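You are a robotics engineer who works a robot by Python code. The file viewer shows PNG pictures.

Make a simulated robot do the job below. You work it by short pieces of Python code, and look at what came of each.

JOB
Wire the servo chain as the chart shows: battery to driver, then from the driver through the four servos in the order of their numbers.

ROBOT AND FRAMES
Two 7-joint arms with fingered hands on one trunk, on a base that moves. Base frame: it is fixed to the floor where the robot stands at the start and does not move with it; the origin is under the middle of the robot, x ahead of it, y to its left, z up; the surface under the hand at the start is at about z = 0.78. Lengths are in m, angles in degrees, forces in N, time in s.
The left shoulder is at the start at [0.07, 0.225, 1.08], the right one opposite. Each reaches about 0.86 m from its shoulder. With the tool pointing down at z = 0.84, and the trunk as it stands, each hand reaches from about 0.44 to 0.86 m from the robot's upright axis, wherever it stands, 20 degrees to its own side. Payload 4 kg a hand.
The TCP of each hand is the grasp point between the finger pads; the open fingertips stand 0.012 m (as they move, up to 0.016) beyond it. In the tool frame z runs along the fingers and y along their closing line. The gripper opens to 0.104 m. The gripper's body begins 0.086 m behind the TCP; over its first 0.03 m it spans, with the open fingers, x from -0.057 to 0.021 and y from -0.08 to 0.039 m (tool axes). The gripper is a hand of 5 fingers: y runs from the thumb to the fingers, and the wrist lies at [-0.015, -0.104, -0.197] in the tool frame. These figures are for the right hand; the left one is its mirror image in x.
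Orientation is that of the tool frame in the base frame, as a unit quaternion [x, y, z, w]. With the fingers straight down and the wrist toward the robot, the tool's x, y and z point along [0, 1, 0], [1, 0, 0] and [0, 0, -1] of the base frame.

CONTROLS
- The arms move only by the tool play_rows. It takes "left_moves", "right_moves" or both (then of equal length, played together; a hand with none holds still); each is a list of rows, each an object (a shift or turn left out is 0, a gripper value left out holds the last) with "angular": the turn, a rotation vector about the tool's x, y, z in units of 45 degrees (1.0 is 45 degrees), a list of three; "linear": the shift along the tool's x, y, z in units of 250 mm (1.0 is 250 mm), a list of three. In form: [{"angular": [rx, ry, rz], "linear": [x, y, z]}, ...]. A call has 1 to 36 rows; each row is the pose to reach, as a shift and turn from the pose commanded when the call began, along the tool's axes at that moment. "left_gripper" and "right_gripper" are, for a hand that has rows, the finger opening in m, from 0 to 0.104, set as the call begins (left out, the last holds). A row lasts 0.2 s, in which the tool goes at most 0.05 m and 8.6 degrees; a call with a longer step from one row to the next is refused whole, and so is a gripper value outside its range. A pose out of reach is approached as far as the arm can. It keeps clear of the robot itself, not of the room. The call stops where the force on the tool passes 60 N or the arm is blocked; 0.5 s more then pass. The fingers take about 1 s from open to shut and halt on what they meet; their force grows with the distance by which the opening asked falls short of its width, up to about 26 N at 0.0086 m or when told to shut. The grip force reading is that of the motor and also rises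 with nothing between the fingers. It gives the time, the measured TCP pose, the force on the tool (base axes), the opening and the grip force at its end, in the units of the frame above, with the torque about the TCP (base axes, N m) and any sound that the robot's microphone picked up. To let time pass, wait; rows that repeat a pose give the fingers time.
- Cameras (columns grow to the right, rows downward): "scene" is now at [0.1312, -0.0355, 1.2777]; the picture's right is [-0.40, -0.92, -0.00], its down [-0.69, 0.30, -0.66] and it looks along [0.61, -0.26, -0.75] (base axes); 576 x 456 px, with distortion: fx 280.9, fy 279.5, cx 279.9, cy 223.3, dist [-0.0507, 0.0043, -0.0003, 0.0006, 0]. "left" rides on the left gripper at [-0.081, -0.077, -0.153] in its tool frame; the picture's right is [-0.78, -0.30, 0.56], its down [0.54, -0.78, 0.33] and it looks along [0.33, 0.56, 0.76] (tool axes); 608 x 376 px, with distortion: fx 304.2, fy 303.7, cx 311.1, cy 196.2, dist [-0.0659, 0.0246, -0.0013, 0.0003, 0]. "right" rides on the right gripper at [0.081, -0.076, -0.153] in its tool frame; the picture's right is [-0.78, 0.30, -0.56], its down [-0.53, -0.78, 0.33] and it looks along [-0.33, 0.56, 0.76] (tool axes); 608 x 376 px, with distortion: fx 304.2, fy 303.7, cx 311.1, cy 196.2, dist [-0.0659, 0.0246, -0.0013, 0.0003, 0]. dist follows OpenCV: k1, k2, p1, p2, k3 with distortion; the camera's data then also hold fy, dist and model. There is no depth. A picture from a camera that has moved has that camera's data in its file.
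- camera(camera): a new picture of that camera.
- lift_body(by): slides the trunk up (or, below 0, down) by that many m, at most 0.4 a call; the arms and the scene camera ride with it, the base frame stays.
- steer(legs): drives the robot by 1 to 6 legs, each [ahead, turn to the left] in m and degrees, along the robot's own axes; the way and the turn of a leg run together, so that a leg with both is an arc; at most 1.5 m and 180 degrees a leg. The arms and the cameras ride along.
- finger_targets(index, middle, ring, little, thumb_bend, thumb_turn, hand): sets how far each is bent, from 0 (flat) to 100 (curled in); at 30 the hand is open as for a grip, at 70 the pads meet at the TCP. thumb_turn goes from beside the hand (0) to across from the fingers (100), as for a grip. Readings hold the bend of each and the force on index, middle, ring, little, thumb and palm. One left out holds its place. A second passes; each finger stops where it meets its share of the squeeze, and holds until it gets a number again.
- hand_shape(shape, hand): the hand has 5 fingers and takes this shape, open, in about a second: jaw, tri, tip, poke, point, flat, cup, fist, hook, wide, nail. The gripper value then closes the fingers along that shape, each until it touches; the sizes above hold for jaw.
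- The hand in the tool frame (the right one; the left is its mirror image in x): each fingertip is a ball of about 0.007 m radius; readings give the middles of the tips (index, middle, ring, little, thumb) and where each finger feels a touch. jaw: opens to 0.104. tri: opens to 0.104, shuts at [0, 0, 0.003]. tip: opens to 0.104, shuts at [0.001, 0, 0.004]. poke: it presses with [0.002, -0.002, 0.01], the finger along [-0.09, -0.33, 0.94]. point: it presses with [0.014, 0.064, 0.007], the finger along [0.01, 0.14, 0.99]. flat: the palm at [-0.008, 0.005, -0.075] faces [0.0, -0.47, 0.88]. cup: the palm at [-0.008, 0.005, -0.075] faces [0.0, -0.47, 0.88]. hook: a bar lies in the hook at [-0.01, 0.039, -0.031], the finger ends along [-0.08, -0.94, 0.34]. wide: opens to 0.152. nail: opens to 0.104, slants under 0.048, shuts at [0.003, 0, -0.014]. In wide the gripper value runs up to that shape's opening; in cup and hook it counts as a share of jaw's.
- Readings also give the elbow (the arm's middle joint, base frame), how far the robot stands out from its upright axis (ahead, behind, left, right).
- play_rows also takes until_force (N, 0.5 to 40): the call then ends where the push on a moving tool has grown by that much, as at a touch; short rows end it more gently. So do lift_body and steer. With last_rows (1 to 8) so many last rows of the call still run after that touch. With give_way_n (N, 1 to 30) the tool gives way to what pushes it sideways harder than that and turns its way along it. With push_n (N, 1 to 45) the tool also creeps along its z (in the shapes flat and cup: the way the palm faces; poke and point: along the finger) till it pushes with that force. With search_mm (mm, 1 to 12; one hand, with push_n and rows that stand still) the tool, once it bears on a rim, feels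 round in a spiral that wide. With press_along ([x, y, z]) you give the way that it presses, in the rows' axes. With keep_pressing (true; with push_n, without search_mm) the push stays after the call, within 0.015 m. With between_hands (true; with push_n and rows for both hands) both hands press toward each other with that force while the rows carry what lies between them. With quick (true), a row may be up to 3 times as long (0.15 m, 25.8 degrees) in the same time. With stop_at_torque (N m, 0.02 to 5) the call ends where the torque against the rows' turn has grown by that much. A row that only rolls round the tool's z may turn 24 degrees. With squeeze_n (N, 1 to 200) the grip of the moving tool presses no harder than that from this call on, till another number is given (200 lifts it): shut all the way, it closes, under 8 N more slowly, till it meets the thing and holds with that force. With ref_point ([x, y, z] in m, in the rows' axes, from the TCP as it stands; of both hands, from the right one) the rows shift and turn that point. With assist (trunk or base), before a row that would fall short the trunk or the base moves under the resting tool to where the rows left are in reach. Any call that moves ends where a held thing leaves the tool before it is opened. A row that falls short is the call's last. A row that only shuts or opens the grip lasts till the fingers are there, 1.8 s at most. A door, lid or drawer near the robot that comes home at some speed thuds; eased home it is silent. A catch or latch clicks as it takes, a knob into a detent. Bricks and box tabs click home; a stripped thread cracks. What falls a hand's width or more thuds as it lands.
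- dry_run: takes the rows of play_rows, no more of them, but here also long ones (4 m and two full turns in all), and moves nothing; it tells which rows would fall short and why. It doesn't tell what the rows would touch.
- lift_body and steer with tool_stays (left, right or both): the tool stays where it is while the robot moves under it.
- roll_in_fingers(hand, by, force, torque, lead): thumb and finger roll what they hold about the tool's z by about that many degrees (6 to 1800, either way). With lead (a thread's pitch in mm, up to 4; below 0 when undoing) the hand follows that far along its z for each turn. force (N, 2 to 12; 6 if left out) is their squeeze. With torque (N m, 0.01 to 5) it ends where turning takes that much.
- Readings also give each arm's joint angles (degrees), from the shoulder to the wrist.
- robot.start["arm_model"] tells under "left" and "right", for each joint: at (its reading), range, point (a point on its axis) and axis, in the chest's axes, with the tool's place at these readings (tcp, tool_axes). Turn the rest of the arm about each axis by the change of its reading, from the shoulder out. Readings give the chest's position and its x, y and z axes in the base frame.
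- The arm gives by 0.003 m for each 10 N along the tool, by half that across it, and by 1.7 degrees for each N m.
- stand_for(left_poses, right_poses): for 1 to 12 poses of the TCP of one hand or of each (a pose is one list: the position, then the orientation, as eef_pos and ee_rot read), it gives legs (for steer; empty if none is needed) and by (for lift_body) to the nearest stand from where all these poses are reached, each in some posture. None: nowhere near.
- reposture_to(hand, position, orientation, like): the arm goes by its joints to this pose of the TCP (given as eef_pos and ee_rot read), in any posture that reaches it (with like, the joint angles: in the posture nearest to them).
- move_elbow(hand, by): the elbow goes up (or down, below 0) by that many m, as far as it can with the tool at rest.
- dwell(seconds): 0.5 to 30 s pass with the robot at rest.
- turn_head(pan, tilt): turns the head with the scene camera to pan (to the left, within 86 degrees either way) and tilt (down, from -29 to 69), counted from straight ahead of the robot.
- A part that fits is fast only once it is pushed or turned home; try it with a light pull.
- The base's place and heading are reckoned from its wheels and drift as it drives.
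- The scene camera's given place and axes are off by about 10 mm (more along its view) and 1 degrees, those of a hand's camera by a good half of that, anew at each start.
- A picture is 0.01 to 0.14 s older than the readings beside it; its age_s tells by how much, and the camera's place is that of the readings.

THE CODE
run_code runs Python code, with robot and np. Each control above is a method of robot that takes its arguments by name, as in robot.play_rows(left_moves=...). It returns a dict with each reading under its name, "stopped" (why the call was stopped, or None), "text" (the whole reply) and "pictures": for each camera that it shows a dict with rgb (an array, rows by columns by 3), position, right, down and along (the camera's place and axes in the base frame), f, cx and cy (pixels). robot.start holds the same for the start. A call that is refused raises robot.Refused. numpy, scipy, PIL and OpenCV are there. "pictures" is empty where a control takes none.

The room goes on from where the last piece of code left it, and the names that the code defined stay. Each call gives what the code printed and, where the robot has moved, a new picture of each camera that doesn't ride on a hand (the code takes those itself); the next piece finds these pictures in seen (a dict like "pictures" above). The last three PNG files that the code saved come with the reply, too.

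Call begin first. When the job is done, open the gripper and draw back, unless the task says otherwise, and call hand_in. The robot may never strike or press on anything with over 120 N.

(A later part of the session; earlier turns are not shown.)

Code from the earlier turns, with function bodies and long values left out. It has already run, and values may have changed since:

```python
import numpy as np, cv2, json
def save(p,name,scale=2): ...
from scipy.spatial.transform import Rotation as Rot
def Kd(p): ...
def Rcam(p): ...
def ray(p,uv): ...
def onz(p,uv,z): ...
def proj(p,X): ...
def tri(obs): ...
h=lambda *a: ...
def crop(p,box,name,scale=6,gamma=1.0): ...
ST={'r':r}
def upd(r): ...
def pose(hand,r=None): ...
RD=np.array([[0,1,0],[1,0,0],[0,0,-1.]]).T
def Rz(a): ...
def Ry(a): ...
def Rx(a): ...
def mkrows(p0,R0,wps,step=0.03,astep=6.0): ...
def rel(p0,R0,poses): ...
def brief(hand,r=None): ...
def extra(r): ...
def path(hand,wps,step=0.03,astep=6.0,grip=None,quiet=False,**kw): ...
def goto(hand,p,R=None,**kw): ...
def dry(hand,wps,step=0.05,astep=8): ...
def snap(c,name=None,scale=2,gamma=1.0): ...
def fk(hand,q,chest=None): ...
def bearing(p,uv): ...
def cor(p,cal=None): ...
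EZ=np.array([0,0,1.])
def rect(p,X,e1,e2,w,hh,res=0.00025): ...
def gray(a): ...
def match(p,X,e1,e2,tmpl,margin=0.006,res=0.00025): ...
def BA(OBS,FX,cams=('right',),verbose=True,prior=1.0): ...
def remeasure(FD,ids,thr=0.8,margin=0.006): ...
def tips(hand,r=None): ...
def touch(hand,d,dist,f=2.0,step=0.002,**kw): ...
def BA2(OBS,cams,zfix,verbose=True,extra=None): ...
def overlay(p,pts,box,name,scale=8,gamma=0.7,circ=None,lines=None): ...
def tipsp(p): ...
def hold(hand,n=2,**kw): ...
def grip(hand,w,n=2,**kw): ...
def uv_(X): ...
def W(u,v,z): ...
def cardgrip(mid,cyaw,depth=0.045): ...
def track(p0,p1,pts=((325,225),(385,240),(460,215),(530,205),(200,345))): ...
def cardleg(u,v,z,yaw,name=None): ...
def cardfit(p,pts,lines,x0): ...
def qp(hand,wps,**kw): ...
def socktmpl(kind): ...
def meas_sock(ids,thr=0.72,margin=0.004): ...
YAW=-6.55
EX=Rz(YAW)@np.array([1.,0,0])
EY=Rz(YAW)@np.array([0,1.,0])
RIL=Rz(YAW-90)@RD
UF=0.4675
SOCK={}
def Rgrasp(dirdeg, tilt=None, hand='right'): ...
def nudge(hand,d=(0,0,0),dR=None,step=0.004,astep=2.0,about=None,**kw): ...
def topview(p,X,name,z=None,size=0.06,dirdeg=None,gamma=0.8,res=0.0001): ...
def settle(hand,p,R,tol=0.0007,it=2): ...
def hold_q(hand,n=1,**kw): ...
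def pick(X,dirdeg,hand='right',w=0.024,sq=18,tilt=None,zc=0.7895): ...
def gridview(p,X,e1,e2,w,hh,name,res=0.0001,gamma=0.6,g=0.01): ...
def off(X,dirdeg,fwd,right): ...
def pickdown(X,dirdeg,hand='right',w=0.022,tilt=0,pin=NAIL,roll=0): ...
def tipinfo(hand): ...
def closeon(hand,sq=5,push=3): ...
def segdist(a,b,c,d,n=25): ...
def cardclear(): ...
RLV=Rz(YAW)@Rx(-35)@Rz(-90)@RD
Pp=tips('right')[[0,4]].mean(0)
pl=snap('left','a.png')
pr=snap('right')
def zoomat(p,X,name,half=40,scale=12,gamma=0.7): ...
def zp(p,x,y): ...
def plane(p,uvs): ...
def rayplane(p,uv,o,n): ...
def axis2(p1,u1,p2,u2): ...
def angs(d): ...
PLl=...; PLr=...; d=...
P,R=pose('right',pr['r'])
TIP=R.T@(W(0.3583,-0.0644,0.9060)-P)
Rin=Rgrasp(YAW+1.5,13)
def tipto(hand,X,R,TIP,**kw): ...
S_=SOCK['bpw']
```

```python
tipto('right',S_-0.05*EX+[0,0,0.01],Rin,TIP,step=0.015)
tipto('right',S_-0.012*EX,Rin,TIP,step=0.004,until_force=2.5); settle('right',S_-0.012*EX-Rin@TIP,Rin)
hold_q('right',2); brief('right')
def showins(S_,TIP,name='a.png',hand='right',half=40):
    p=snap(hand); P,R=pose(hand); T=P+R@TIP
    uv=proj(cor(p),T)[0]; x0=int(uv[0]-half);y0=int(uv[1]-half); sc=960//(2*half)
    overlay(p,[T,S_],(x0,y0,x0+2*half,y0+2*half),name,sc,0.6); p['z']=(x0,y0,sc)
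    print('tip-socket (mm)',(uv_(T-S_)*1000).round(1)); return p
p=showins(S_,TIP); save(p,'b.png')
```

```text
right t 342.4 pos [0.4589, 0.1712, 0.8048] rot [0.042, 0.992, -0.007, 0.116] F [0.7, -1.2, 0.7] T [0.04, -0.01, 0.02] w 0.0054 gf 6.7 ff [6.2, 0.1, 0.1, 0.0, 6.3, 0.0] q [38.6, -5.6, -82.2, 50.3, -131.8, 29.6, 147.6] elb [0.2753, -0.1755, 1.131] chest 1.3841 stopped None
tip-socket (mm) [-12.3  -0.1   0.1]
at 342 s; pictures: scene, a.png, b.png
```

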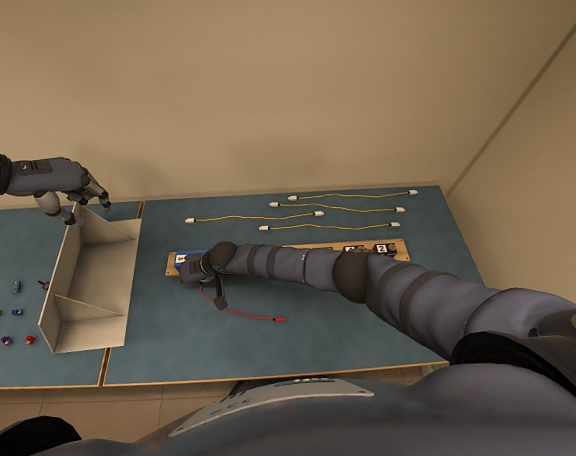

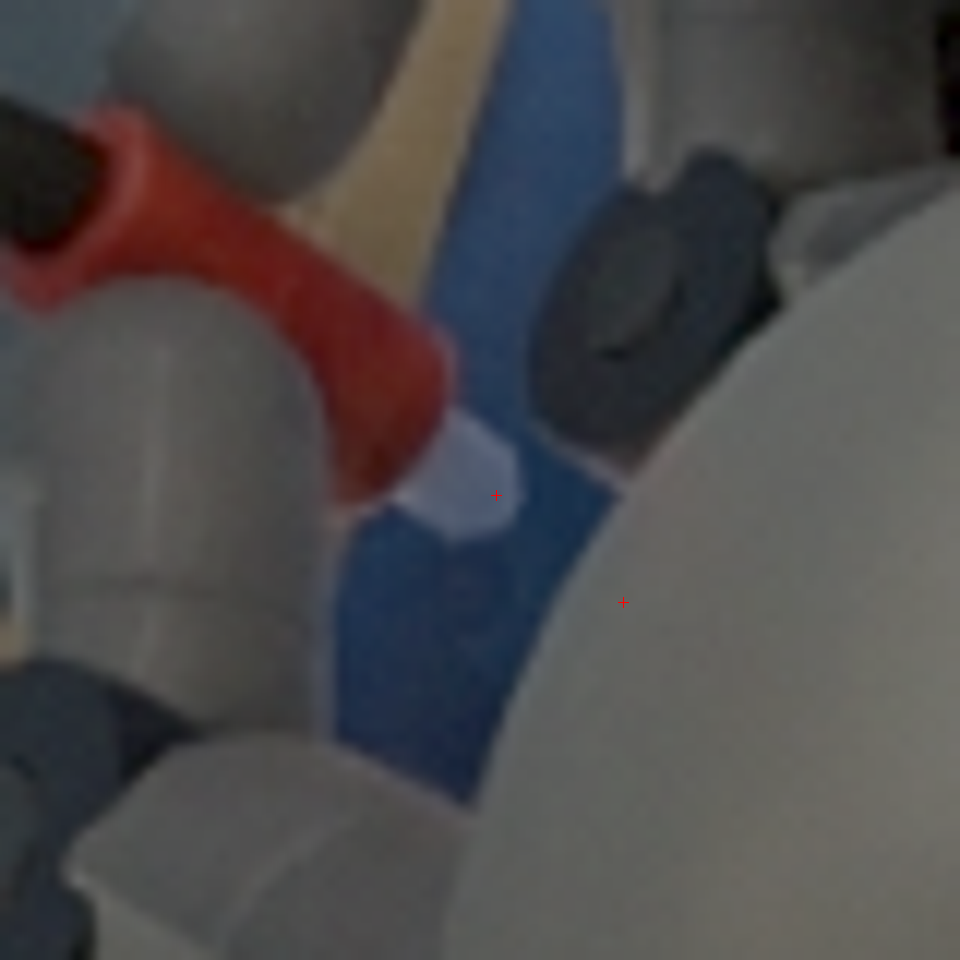

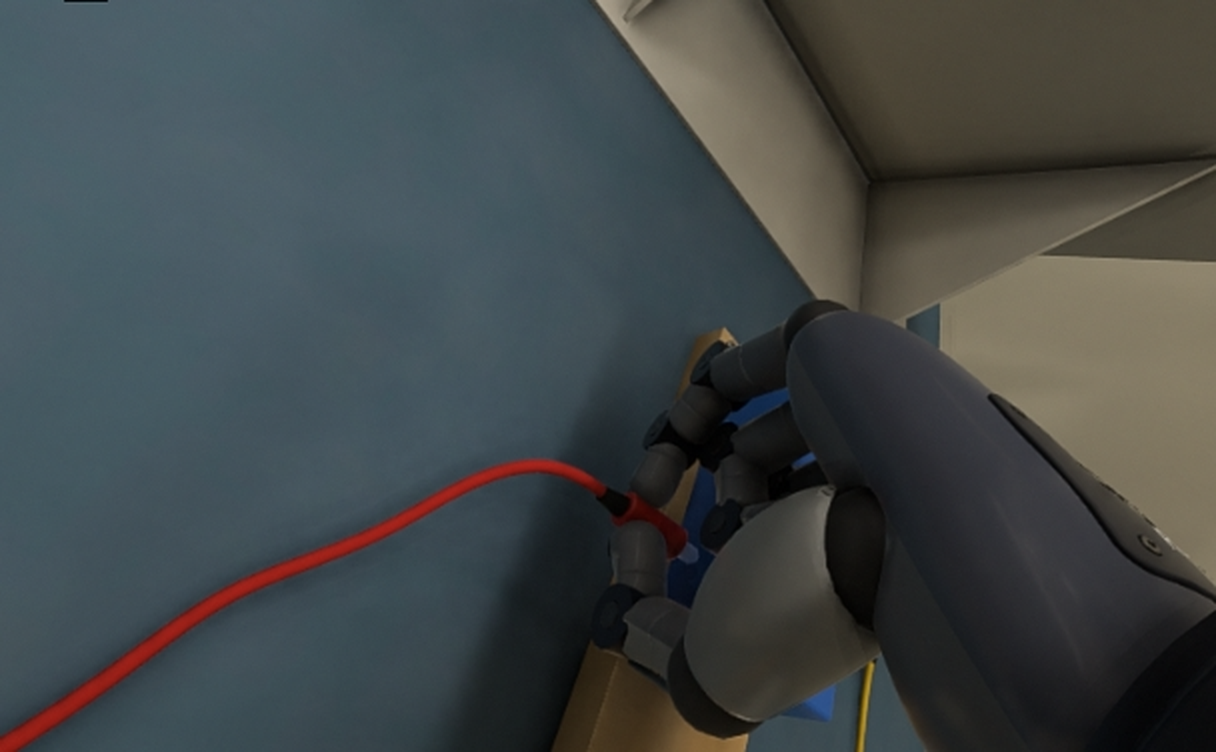

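```python
tipto('right',S_-0.004*EX+[0,0,0.009],Rin,TIP,step=0.002,until_force=2.5); hold_q('right',2); brief('right')
p=showins(S_,TIP)
```

```text
right t 344.7 pos [0.4672, 0.171, 0.8154] rot [0.047, 0.992, -0.004, 0.113] F [0.4, 0.3, 0.3] T [0.01, 0.01, 0.0] w 0.0053 gf 6.2 ff [6.1, 0.0, 0.0, 0.0, 6.3, 0.0] q [39.5, -5.2, -81.3, 51.0, -130.3, 30.6, 147.0] elb [0.2808, -0.1761, 1.133] chest 1.3841 stopped None
tip-socket (mm) [-3.9  0.3 10.5]
at 345 s; pictures: scene, a.png
```

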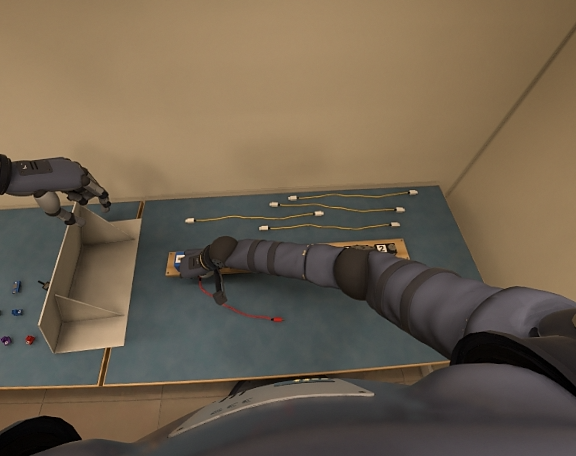

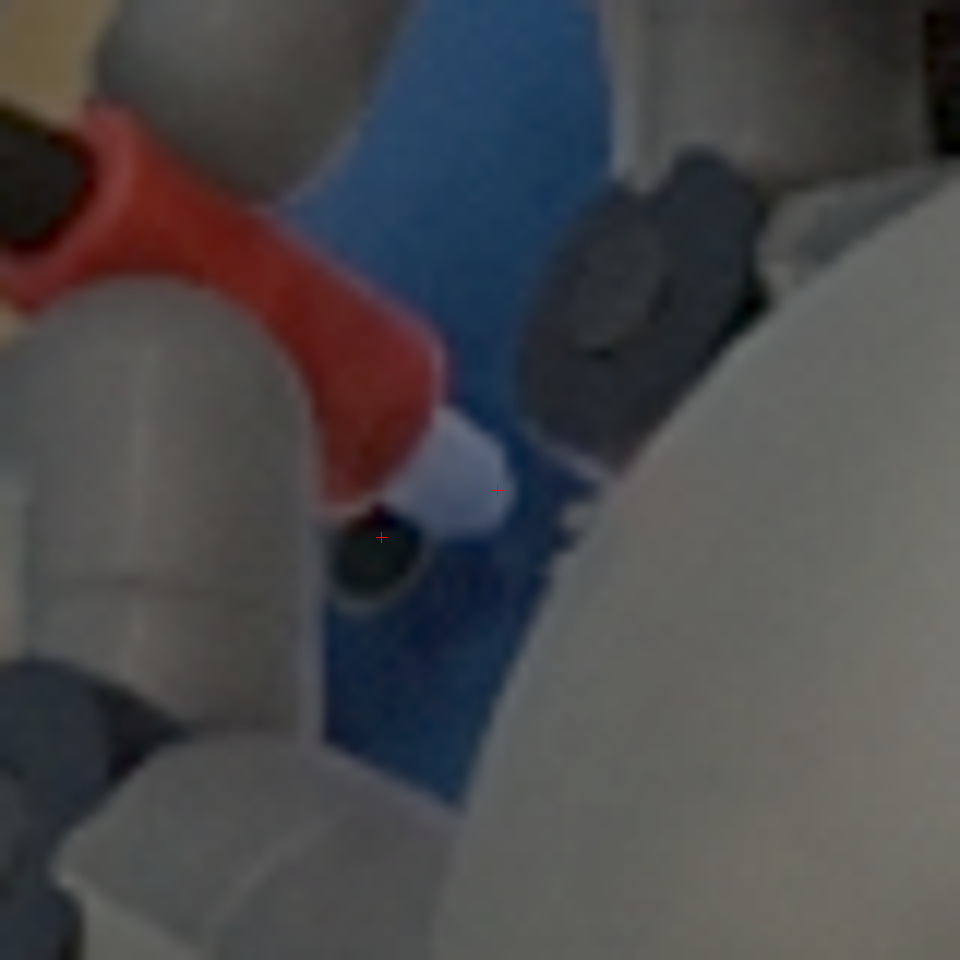

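```python
def onface(p,uv,u=None):
    return rayplane(p,uv,(UF if u is None else u)*EX,EX)
P,R=pose('right'); T=P+R@TIP
Xs=onface(p,zp(p,378,552)); Xt=onface(p,zp(p,491,496),T@EX); dl=uv_(Xs-Xt); print(dl*1000)
nudge('right',W(0,dl[1],dl[2]),step=0.002); hold_q('right',2)
def state(S_,TIP,hand='right'):
    P,R=pose(hand); r=ST['r']; F=r.get(hand+'_mean force',r[hand+'_ft_force'])
    print('tip-sock',(uv_(P+R@TIP-S_)*1000).round(1),'F',uv_(F).round(1),'T',r[hand+'_torque'],'ff',r[hand+'_finger forces'],'w',r[hand+'_grip_width'])
state(S_,TIP)
def creep(hand,S_,TIP,dist,fmax,step=0.001):
    n=int(round(dist/step))
    for k in range(n):
        P,R=pose(hand); l=[float(x) for x in R.T@(step*EX)/0.25]
        r=upd(robot.play_rows(**{hand+'_moves':[{'linear':l,'angular':[0,0,0]}]*4}))
        t=[l for l in r['text'].split('\n') if not l.startswith(('time_s','left','right','trunk travel','robot x','stands out','chest ','head pan'))]
        if t: print(t)
        state(S_,TIP,hand)
        F=uv_(r.get(hand+'_mean force',r[hand+'_ft_force']))
        if r['stopped'] or -F[0]>fmax: break
creep('right',S_,TIP,0.010,3.0)
p=showins(S_,TIP)
```

```text
[  3.9488  -0.9182 -10.1544]
tip-sock [-4.2 -1.6 -0.6] F [-0.7  0.6  2.6] T [0.04, -0.12, 0.02] ff [6.1, 0.0, 4.1, 0.0, 6.1, 0.0] w 0.0053
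tip-sock [-3.3 -2.1 -1.5] F [-1.7  0.4  2.4] T [0.03, -0.12, 0.04] ff [6.2, 0.0, 4.8, 0.1, 6.2, 0.1] w 0.0053
tip-sock [-1.5 -1.1  0.4] F [-2.2 -0.2  3.4] T [0.07, -0.15, 0.03] ff [6.1, 0.0, 5.0, 0.0, 6.1, 0.0] w 0.0053
tip-sock [-1.1 -0.8  0.6] F [-1.8 -0.7  3.2] T [0.05, -0.11, 0.04] ff [6.1, 0.0, 5.0, 0.0, 6.2, 0.0] w 0.0053
tip-sock [-0.5 -1.1  0.6] F [-2.   0.4  2.9] T [0.06, -0.1, 0.06] ff [7.0, 0.0, 4.8, 0.0, 6.3, 0.1] w 0.0054
tip-sock [ 0.4 -1.6  0.4] F [-2.6  0.5  3.3] T [-0.01, -0.14, 0.04] ff [6.9, 0.0, 4.9, 0.0, 6.6, 0.0] w 0.0054
tip-sock [ 0.7 -1.2  0.6] F [-3.4  0.8  2.8] T [0.04, -0.12, 0.02] ff [6.9, 0.1, 4.9, 0.0, 6.5, 0.0] w 0.0054
tip-socket (mm) [ 0.7 -1.2  0.6]
at 352 s; pictures: scene, a.png
```

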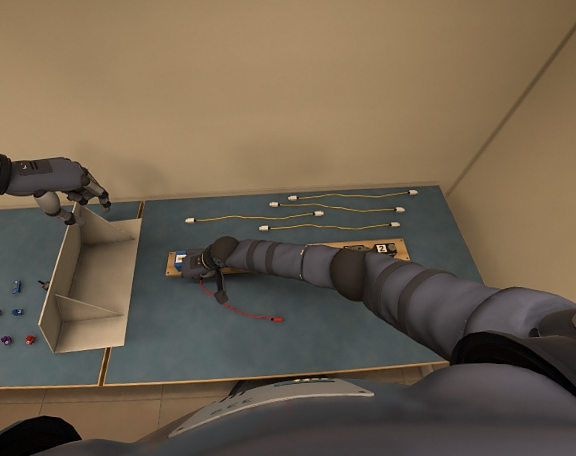

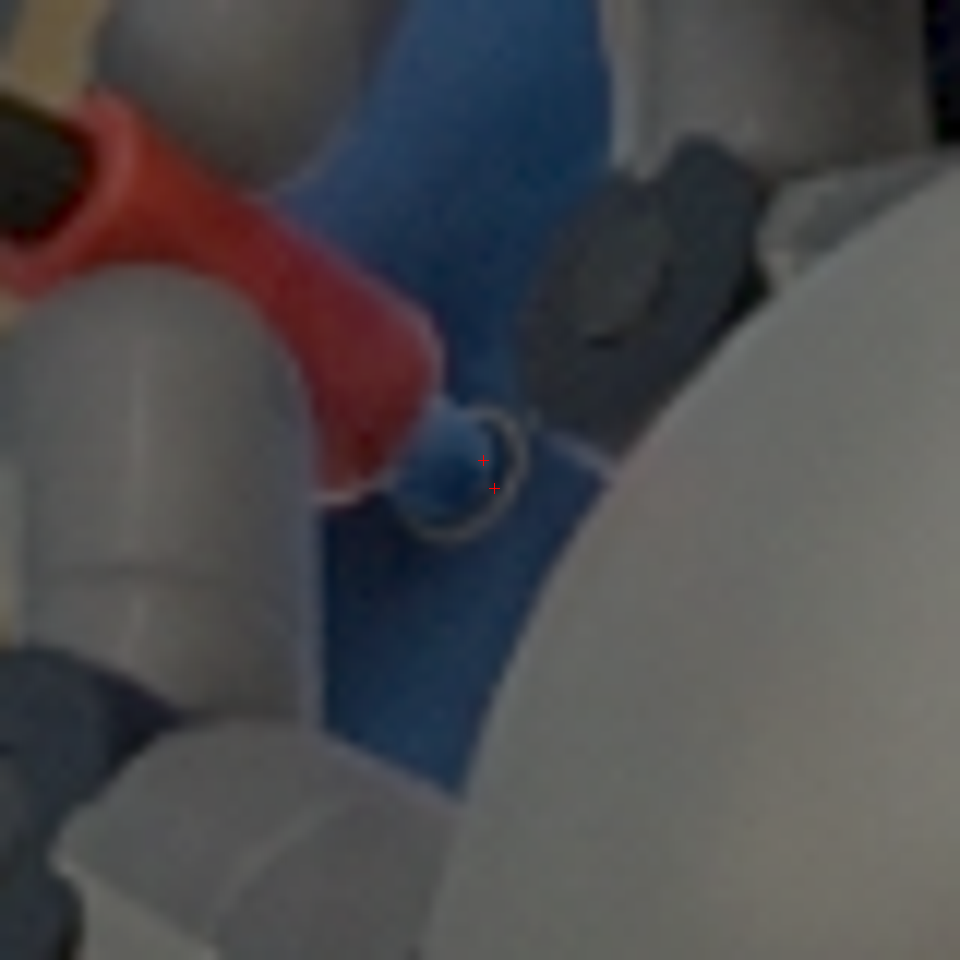

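```python
creep('right',S_,TIP,0.004,8.0)
p=showins(S_,TIP)
```

```text
tip-sock [ 1.  -0.7  1.3] F [-3.8  0.1  3. ] T [0.03, -0.12, 0.02] ff [6.6, 0.1, 4.8, 0.0, 6.5, 0.0] w 0.0054
tip-sock [ 1.3 -0.7  1.3] F [-4.3  0.8  2.7] T [0.05, -0.16, 0.06] ff [6.7, 0.0, 4.9, 0.0, 6.5, 0.0] w 0.0054
tip-sock [ 2.8 -0.3  1.5] F [-5.5 -0.   2.7] T [0.04, -0.16, 0.02] ff [6.8, 0.0, 4.6, 0.1, 6.4, 0.0] w 0.0053
tip-sock [ 3.2 -0.3  1.5] F [-6.5  0.5  2.7] T [0.04, -0.14, 0.01] ff [6.9, 0.0, 4.6, 0.0, 6.7, 0.1] w 0.0053
tip-socket (mm) [ 3.2 -0.3  1.5]
at 356 s; pictures: scene, a.png
```

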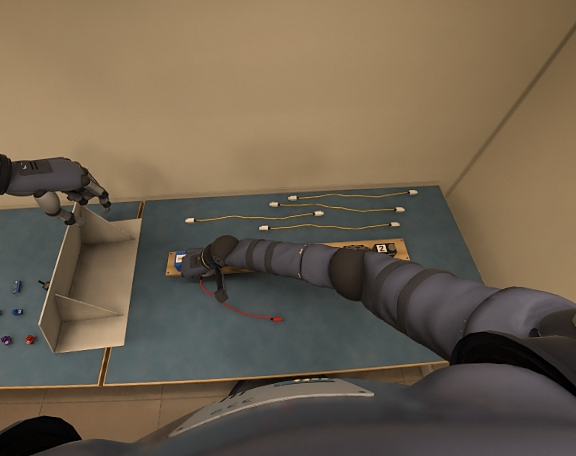

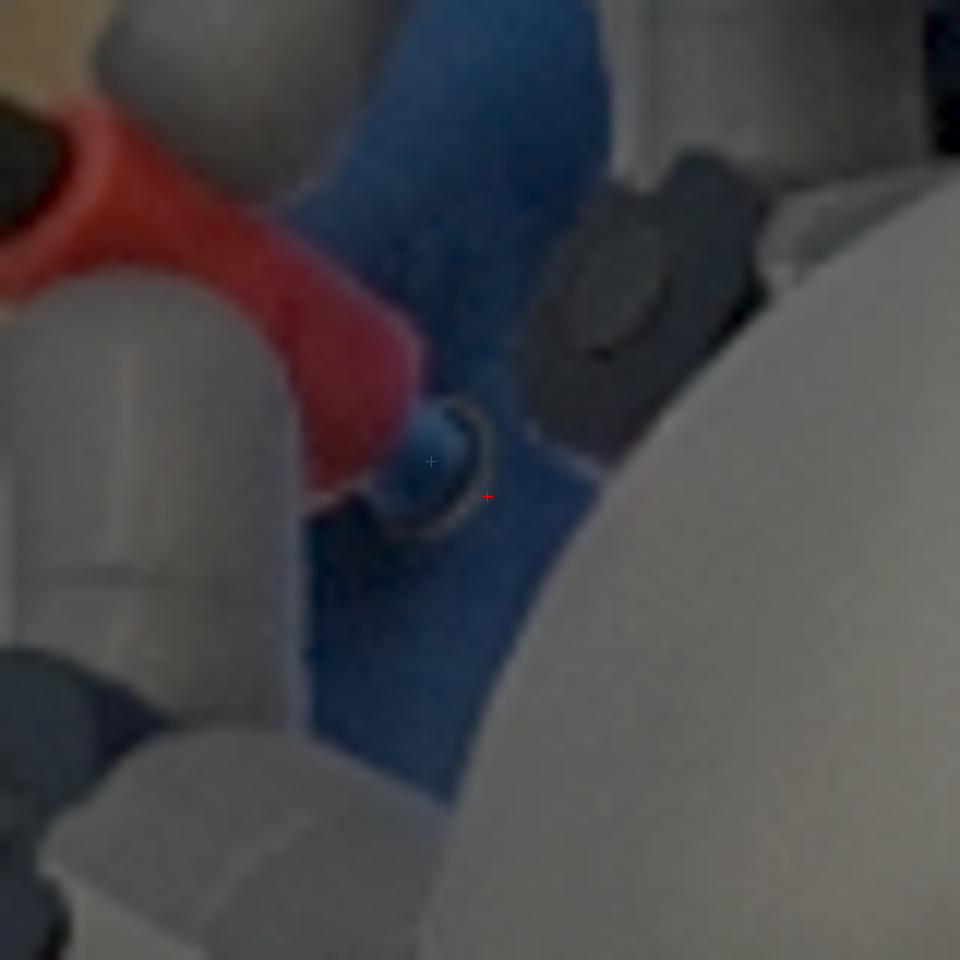

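```python
def relmove(hand,d,n=3,dR=None,about=None,**kw):
    P,R=pose(hand); d=np.array(d,float); R2=R if dR is None else dR@R
    if about is not None and dR is not None: d=d+(np.array(about)+dR@(P-np.array(about))-P)
    r=upd(robot.play_rows(**{hand+'_moves':rel(P,R,[(P+d,R2)])*n},**kw))
    t=[l for l in r['text'].split('\n') if not l.startswith(('time_s','left_','right_','left joints','right joints','trunk travel','robot x','stands out','chest ','head pan'))]
    if t: print(t)
    return r
relmove('right',W(0,-0.0003,-0.0012),n=4,squeeze_n=24); state(S_,TIP); tipinfo('right')
creep('right',S_,TIP,0.003,10.0)
p=showins(S_,TIP)
```

```text
tip-sock [ 4.7  0.9 -0.3] F [-5.4 -0.2  4.9] T [0.12, -0.12, -0.05] ff [7.3, 0.0, 7.3, 0.0, 6.8, 0.0] w 0.0053
w 0.0053 gf 10.5 ff [7.3, 0.0, 7.3, 0.0, 6.8, 0.0] tips [0.0034, 0.0074, -0.0144] [0.0032, -0.0123, -0.0146] z [0.8178 0.8179] F [-3.2, 0.2, 5.1]
tip-sock [ 4.9  1.1 -0.2] F [-6.3  0.1  4.8] T [0.08, -0.16, -0.01] ff [7.2, 0.0, 6.7, 0.0, 7.0, 0.0] w 0.0051
tip-sock [5.3 0.1 0.6] F [-6.8  0.4  6.1] T [-0.04, -0.15, 0.01] ff [6.6, 0.1, 6.9, 0.0, 8.0, 0.0] w 0.0047
tip-sock [5.6 0.2 0.7] F [-8.9  0.7  6.4] T [0.05, -0.23, 0.05] ff [6.9, 0.0, 7.7, 0.0, 7.9, 0.0] w 0.005
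tip-socket (mm) [5.6 0.2 0.7]
at 360 s; pictures: scene, a.png
```

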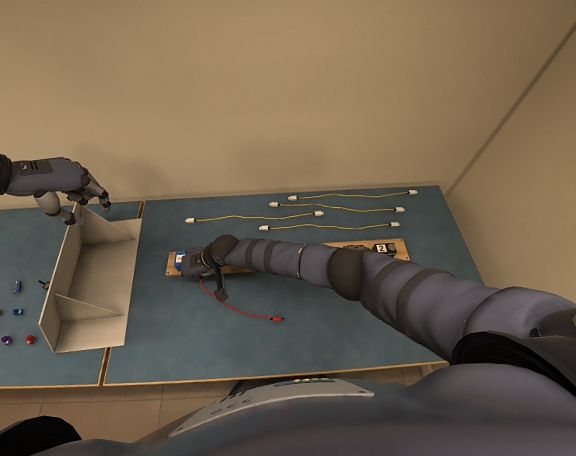

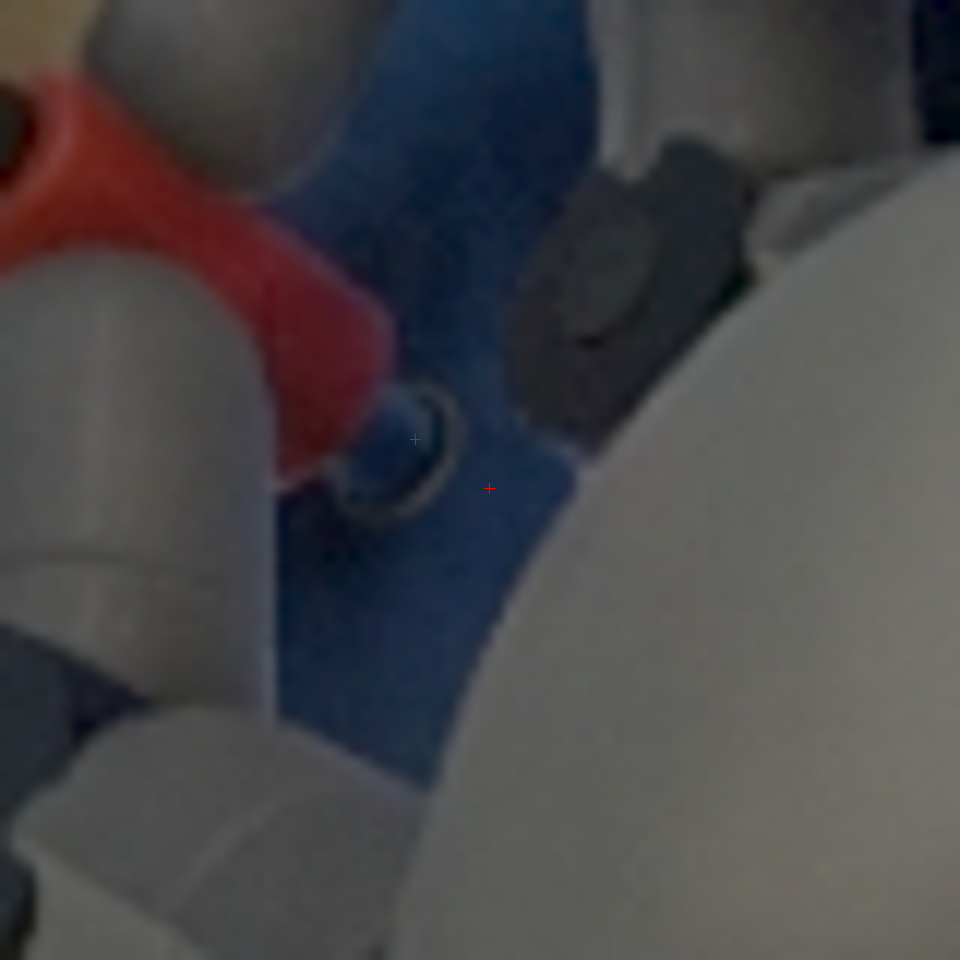

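```python
ims=[]
def insimg(hand='right',box=(300,230,380,310)):
    p=snap(hand); return p['rgb'][box[1]:box[3],box[0]:box[2]]
def showrow(ims,name='a.png',sc=6,g=0.6):
    a=np.hstack(ims); crop(a,(0,0,a.shape[1],a.shape[0]),name,sc,g)
for k in range(3):
    relmove('right',W(0,0,0.0012),n=4); state(S_,TIP); ims.append(insimg())
showrow(ims)
```

```text
tip-sock [ 5.8 -0.1  0.8] F [-8.2  1.6  3.2] T [0.04, -0.17, 0.04] ff [7.2, 0.0, 5.1, 0.0, 7.6, 0.1] w 0.005
tip-sock [ 6.2 -0.7  0.6] F [-8.1  1.   1.9] T [0.01, -0.13, 0.01] ff [8.1, 0.0, 3.4, 0.0, 6.9, 0.1] w 0.0051
tip-sock [ 6.5 -0.8  1. ] F [-6.5  1.1 -0.1] T [-0.04, -0.04, 0.02] ff [8.0, 0.0, 0.2, 0.0, 6.8, 0.1] w 0.005
at 363 s; pictures: scene, a.png
```

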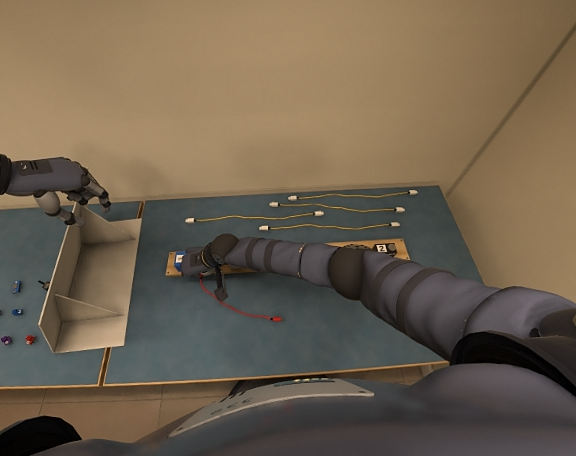

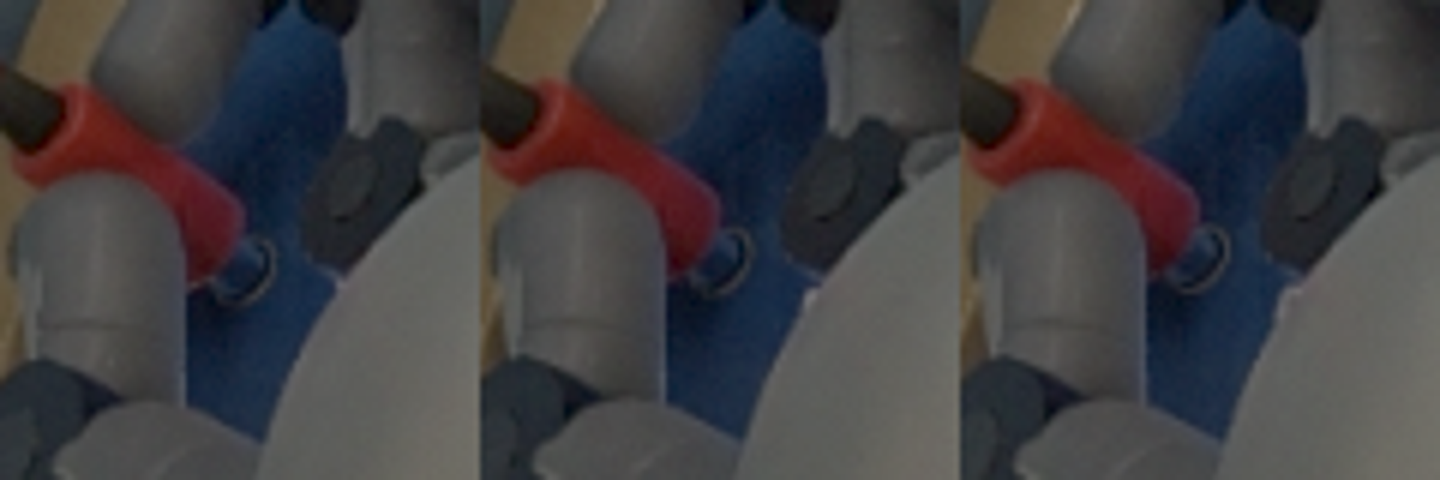

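```python
ims=[]
for k in range(3):
    relmove('right',W(0,0.0002,0.001),n=4); state(S_,TIP); ims.append(insimg())
showrow(ims)
```

```text
tip-sock [ 7.4 -1.9  1.7] F [-6.2  0.8 -0.4] T [-0.07, -0.05, 0.01] ff [8.2, 0.1, 0.1, 0.1, 7.0, 0.0] w 0.005
tip-sock [ 7.  -1.7  2.2] F [-6.3  1.3 -1.2] T [0.01, -0.02, 0.02] ff [8.5, 0.2, 0.1, 0.0, 7.1, 0.1] w 0.0051
tip-sock [ 7.3 -1.6  3.1] F [-5.7  0.7 -1. ] T [-0.02, -0.03, 0.0] ff [7.7, 0.2, 0.0, 0.0, 7.4, 0.0] w 0.0052
at 365 s; pictures: scene, a.png
```

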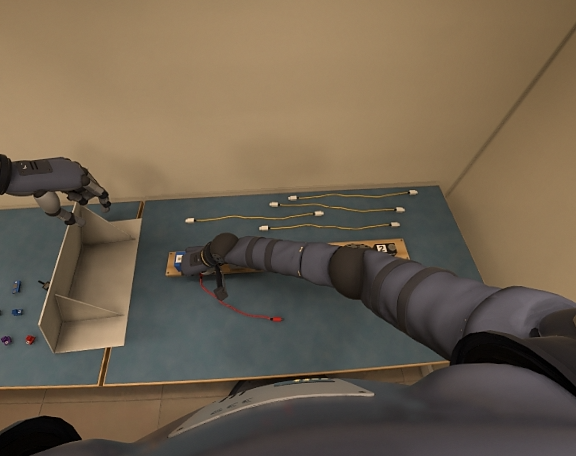

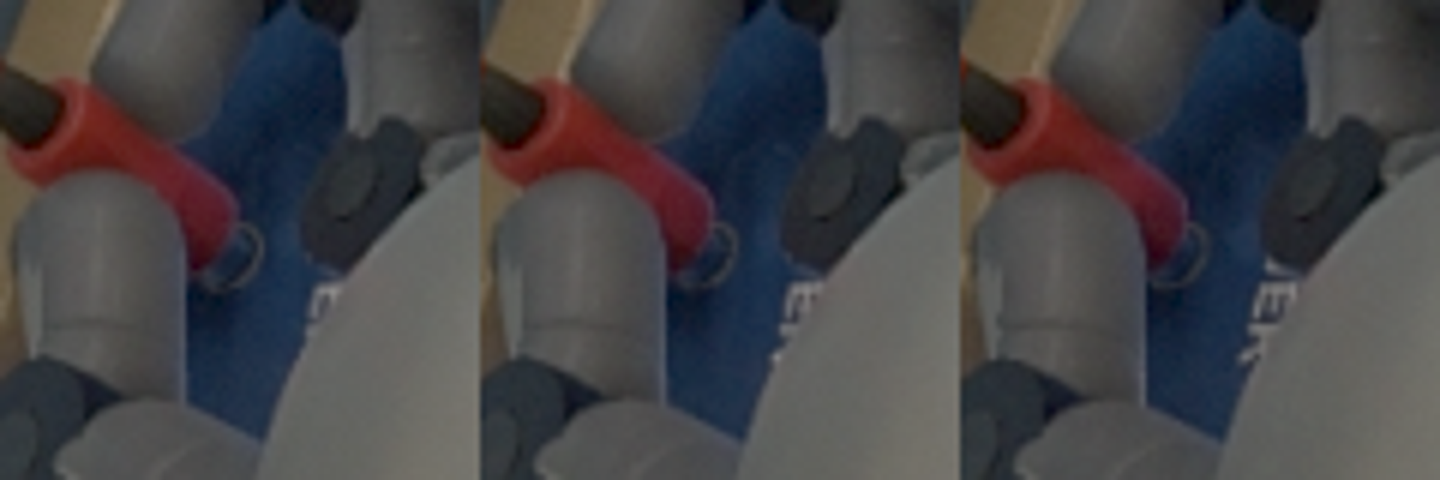

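```python
ims=[]
for k in range(3):
    relmove('right',W(0.0015,0.0003,0.0),n=4); state(S_,TIP); ims.append(insimg())
showrow(ims)
```

```text
tip-sock [ 7.4 -0.   3.9] F [-6.7  0.  -1. ] T [-0.03, -0.07, -0.02] ff [7.4, 0.7, 0.0, 0.0, 7.7, 0.1] w 0.0052
tip-sock [ 8.7 -1.6  4.1] F [-7.4  0.3 -0.7] T [0.02, -0.06, 0.05] ff [7.4, 0.6, 0.1, 0.0, 7.7, 0.0] w 0.0052
tip-sock [8.2 1.1 3.8] F [-9.6  0.  -0.6] T [-0.05, -0.24, 0.15] ff [5.9, 5.8, 0.0, 0.0, 8.1, 0.1] w 0.0056
at 369 s; pictures: scene, a.png
```

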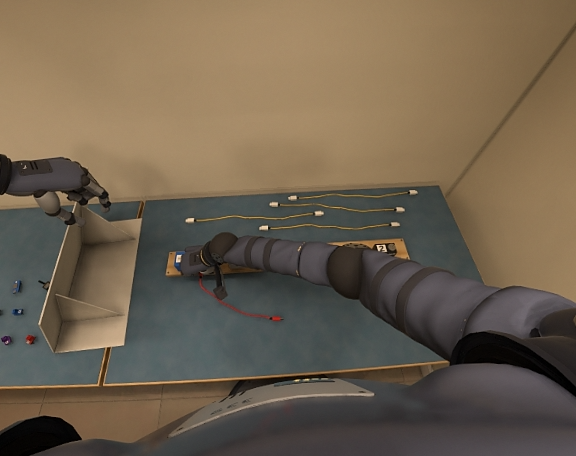

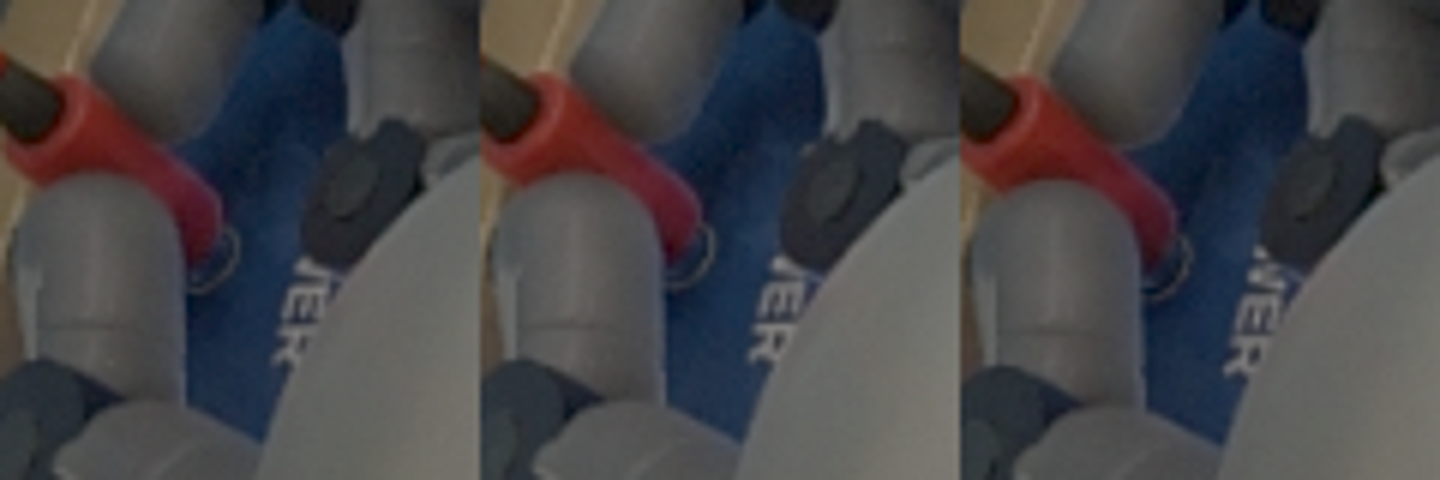

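```python
def Rv(a): return Rot.from_rotvec(np.radians(a)*EY).as_matrix()
ims=[]
relmove('right',W(-0.002,0,0),n=3); state(S_,TIP)
for k in range(4):
    relmove('right',[0,0,0],n=3,dR=Rv(-2.5),about=tips('right')[[0,4]].mean(0)); state(S_,TIP); print(uv_(tips('right')[[0,4]].mean(0)))
ims.append(insimg())
for k in range(2):
    relmove('right',W(0.0015,0.0,0.0),n=4); state(S_,TIP); ims.append(insimg()); print(uv_(tips('right')[[0,4]].mean(0)))
showrow(ims)
```

```text
tip-sock [8.5 0.4 4.1] F [-6.4  0.2  0.2] T [-0.01, -0.11, 0.05] ff [7.2, 2.2, 0.1, 0.1, 7.6, 0.1] w 0.0057
tip-sock [8.7 0.4 6.6] F [-6.2  0.8 -0.8] T [-0.01, -0.04, -0.03] ff [7.3, 0.5, 0.1, 0.0, 8.2, 0.1] w 0.0054
[0.4502 0.2212 0.8226]
tip-sock [8.5 0.5 5.6] F [-5.8  0.9 -0.8] T [-0.01, -0.04, 0.0] ff [7.8, 0.1, 0.0, 0.0, 7.8, 0.0] w 0.0055
[0.4502 0.2215 0.8208]
tip-sock [ 9.  -0.5  8.4] F [-4.6  0.1 -0.7] T [0.01, 0.0, -0.03] ff [7.7, 0.0, 0.0, 0.1, 7.7, 0.0] w 0.0056
[0.4509 0.2206 0.8225]
tip-sock [ 8.6 -0.6  9.5] F [-4.7  1.  -0.8] T [-0.03, -0.05, 0.01] ff [7.9, 0.1, 0.0, 0.1, 7.8, 0.0] w 0.0056
[0.4508 0.2204 0.8224]
tip-sock [ 9.9 -1.1  8.5] F [-6.   0.5 -0.5] T [0.02, -0.04, 0.0] ff [8.0, 0.1, 0.0, 0.1, 8.0, 0.0] w 0.0058
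[0.452  0.22   0.8214]
tip-sock [10.8 -0.6  9.5] F [-6.3  0.5  0. ] T [0.01, -0.05, 0.0] ff [8.2, 0.0, 0.1, 0.1, 8.2, 0.0] w 0.0059
[0.453  0.2205 0.8224]
at 374 s; pictures: scene, a.png
```

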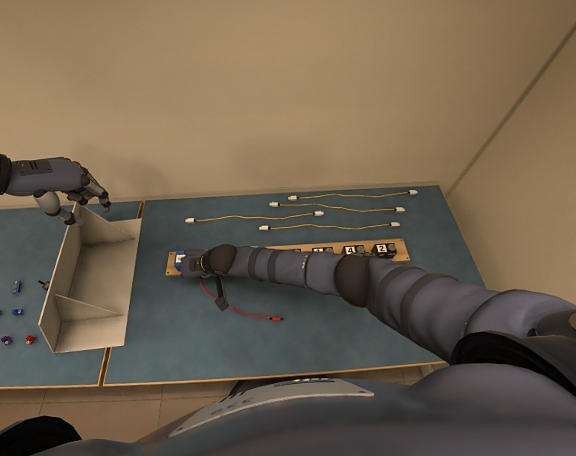

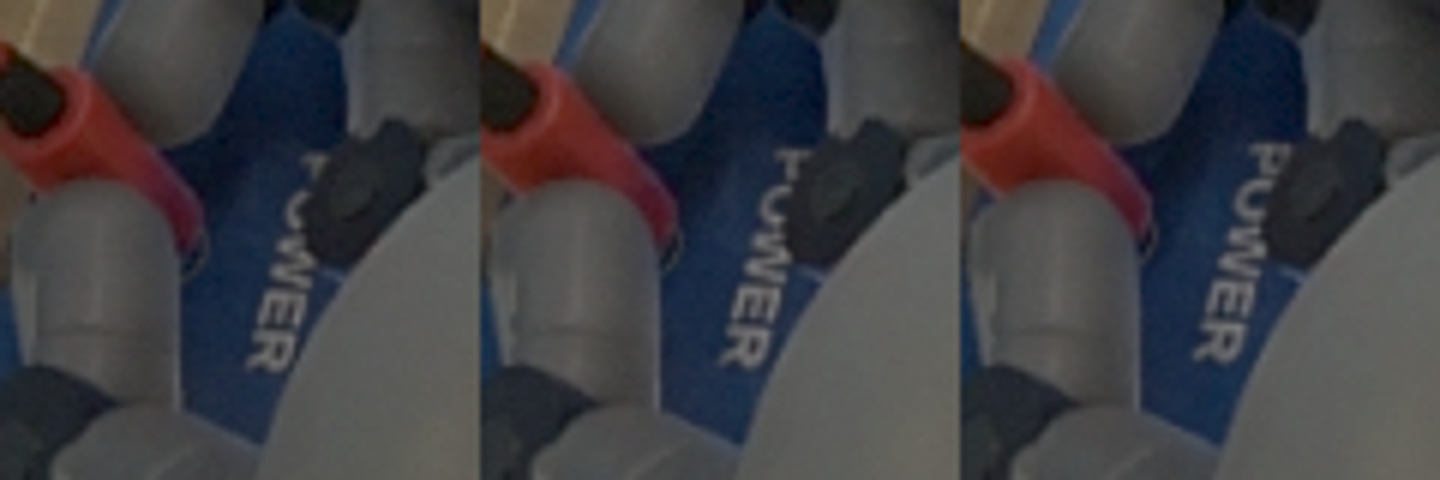

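```python
ims=[]
for k in range(3):
    relmove('right',W(0.0012,0.0,-0.0004),n=4); state(S_,TIP); ims.append(insimg()); print(uv_(tips('right')[[0,4]].mean(0)))
showrow(ims)
```

```text
tip-sock [10.7 -0.6  7.8] F [-7.9  0.4 -0.1] T [-0.04, -0.12, 0.04] ff [8.3, 2.0, 0.0, 0.0, 8.1, 0.0] w 0.0062
[0.4529 0.2204 0.8207]
tip-sock [10.8 -0.4  7.8] F [-10.1   0.    0.9] T [-0.01, -0.18, 0.1] ff [7.2, 4.3, 0.0, 0.1, 8.3, 0.0] w 0.0062
[0.4529 0.2205 0.8207]
tip-sock [12.4  0.6  7.7] F [-11.9  -1.    1.6] T [0.09, -0.2, 0.08] ff [7.7, 5.6, 0.0, 0.1, 8.0, 0.0] w 0.0062
[0.4545 0.2215 0.8206]
at 377 s; pictures: scene, a.png
```

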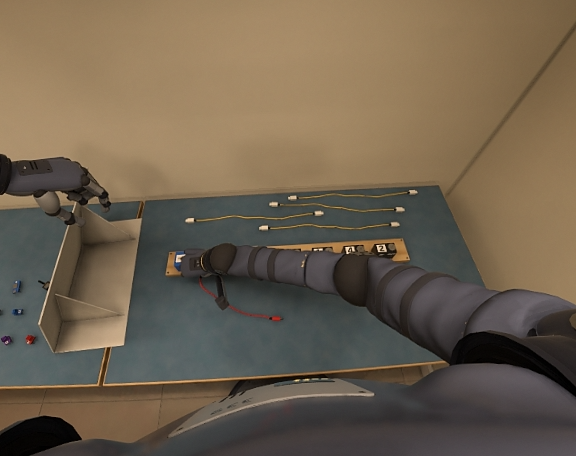

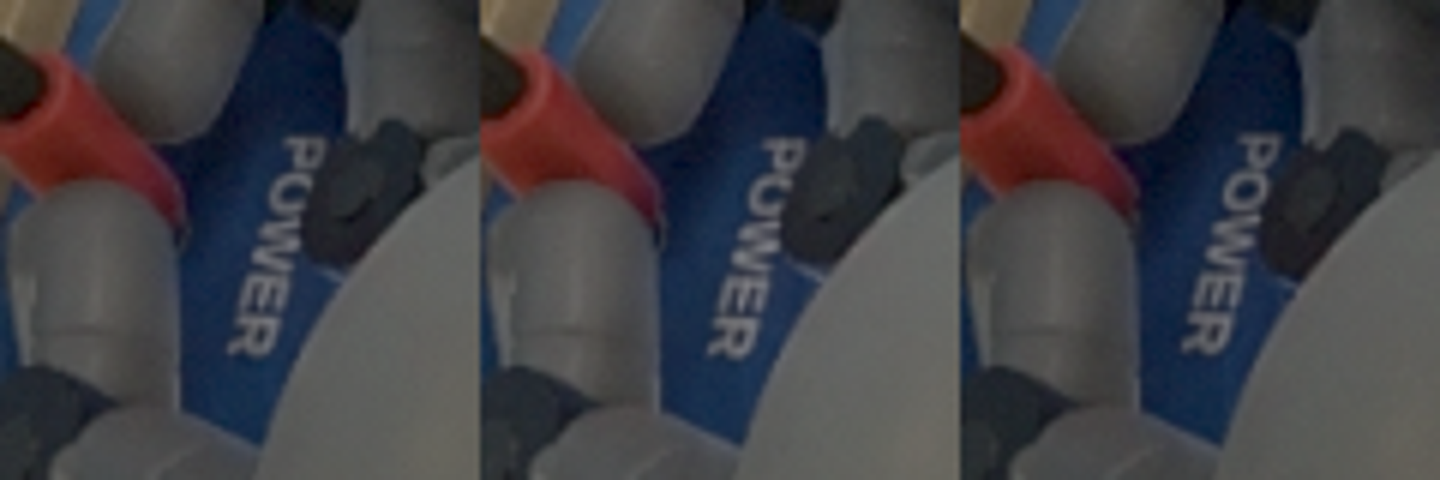

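```python
for k in range(8):
    r=relmove('right',W(-0.0013,0,0.0),n=3); F=uv_(r['right_mean force']); print(F.round(1),r['right_finger forces'])
    if F[0]>-1.5: break
hold_q('right',4,right_gripper=0.024); tipinfo('right')
ims=[insimg()]
nudge('right',W(-0.004,0,0.03),step=0.005)
nudge('right',W(-0.015,-0.035,-0.005),step=0.008)
hold_q('right',2); p=snap('right','b.png',gamma=0.8); zoomat(p,S_-0.01*EX,'a.png');
```

```text
[-10.   -1.3   1.7] [7.9, 5.2, 0.1, 0.1, 7.6, 0.0]
[-6.4  0.5  2.7] [8.5, 4.0, 0.0, 0.1, 7.2, 0.1]
[-5.7 -0.   3.3] [7.9, 3.7, 0.0, 0.1, 7.6, 0.1]
[-2.7  0.5  1.8] [6.3, 3.4, 0.1, 0.0, 7.5, 0.1]
[-0.7  0.4  0.4] [6.9, 0.7, 0.0, 0.0, 7.3, 0.0]
w 0.0245 gf 0.1 ff [0.0, 2.9, 0.0, 0.0, 0.1, 0.0] tips [0.0025, 0.0185, -0.0139] [0.0019, -0.0206, -0.0152] z [0.8216 0.8229] F [-3.0, -0.3, 0.3]
at 387 s; pictures: scene, b.png, a.png
```

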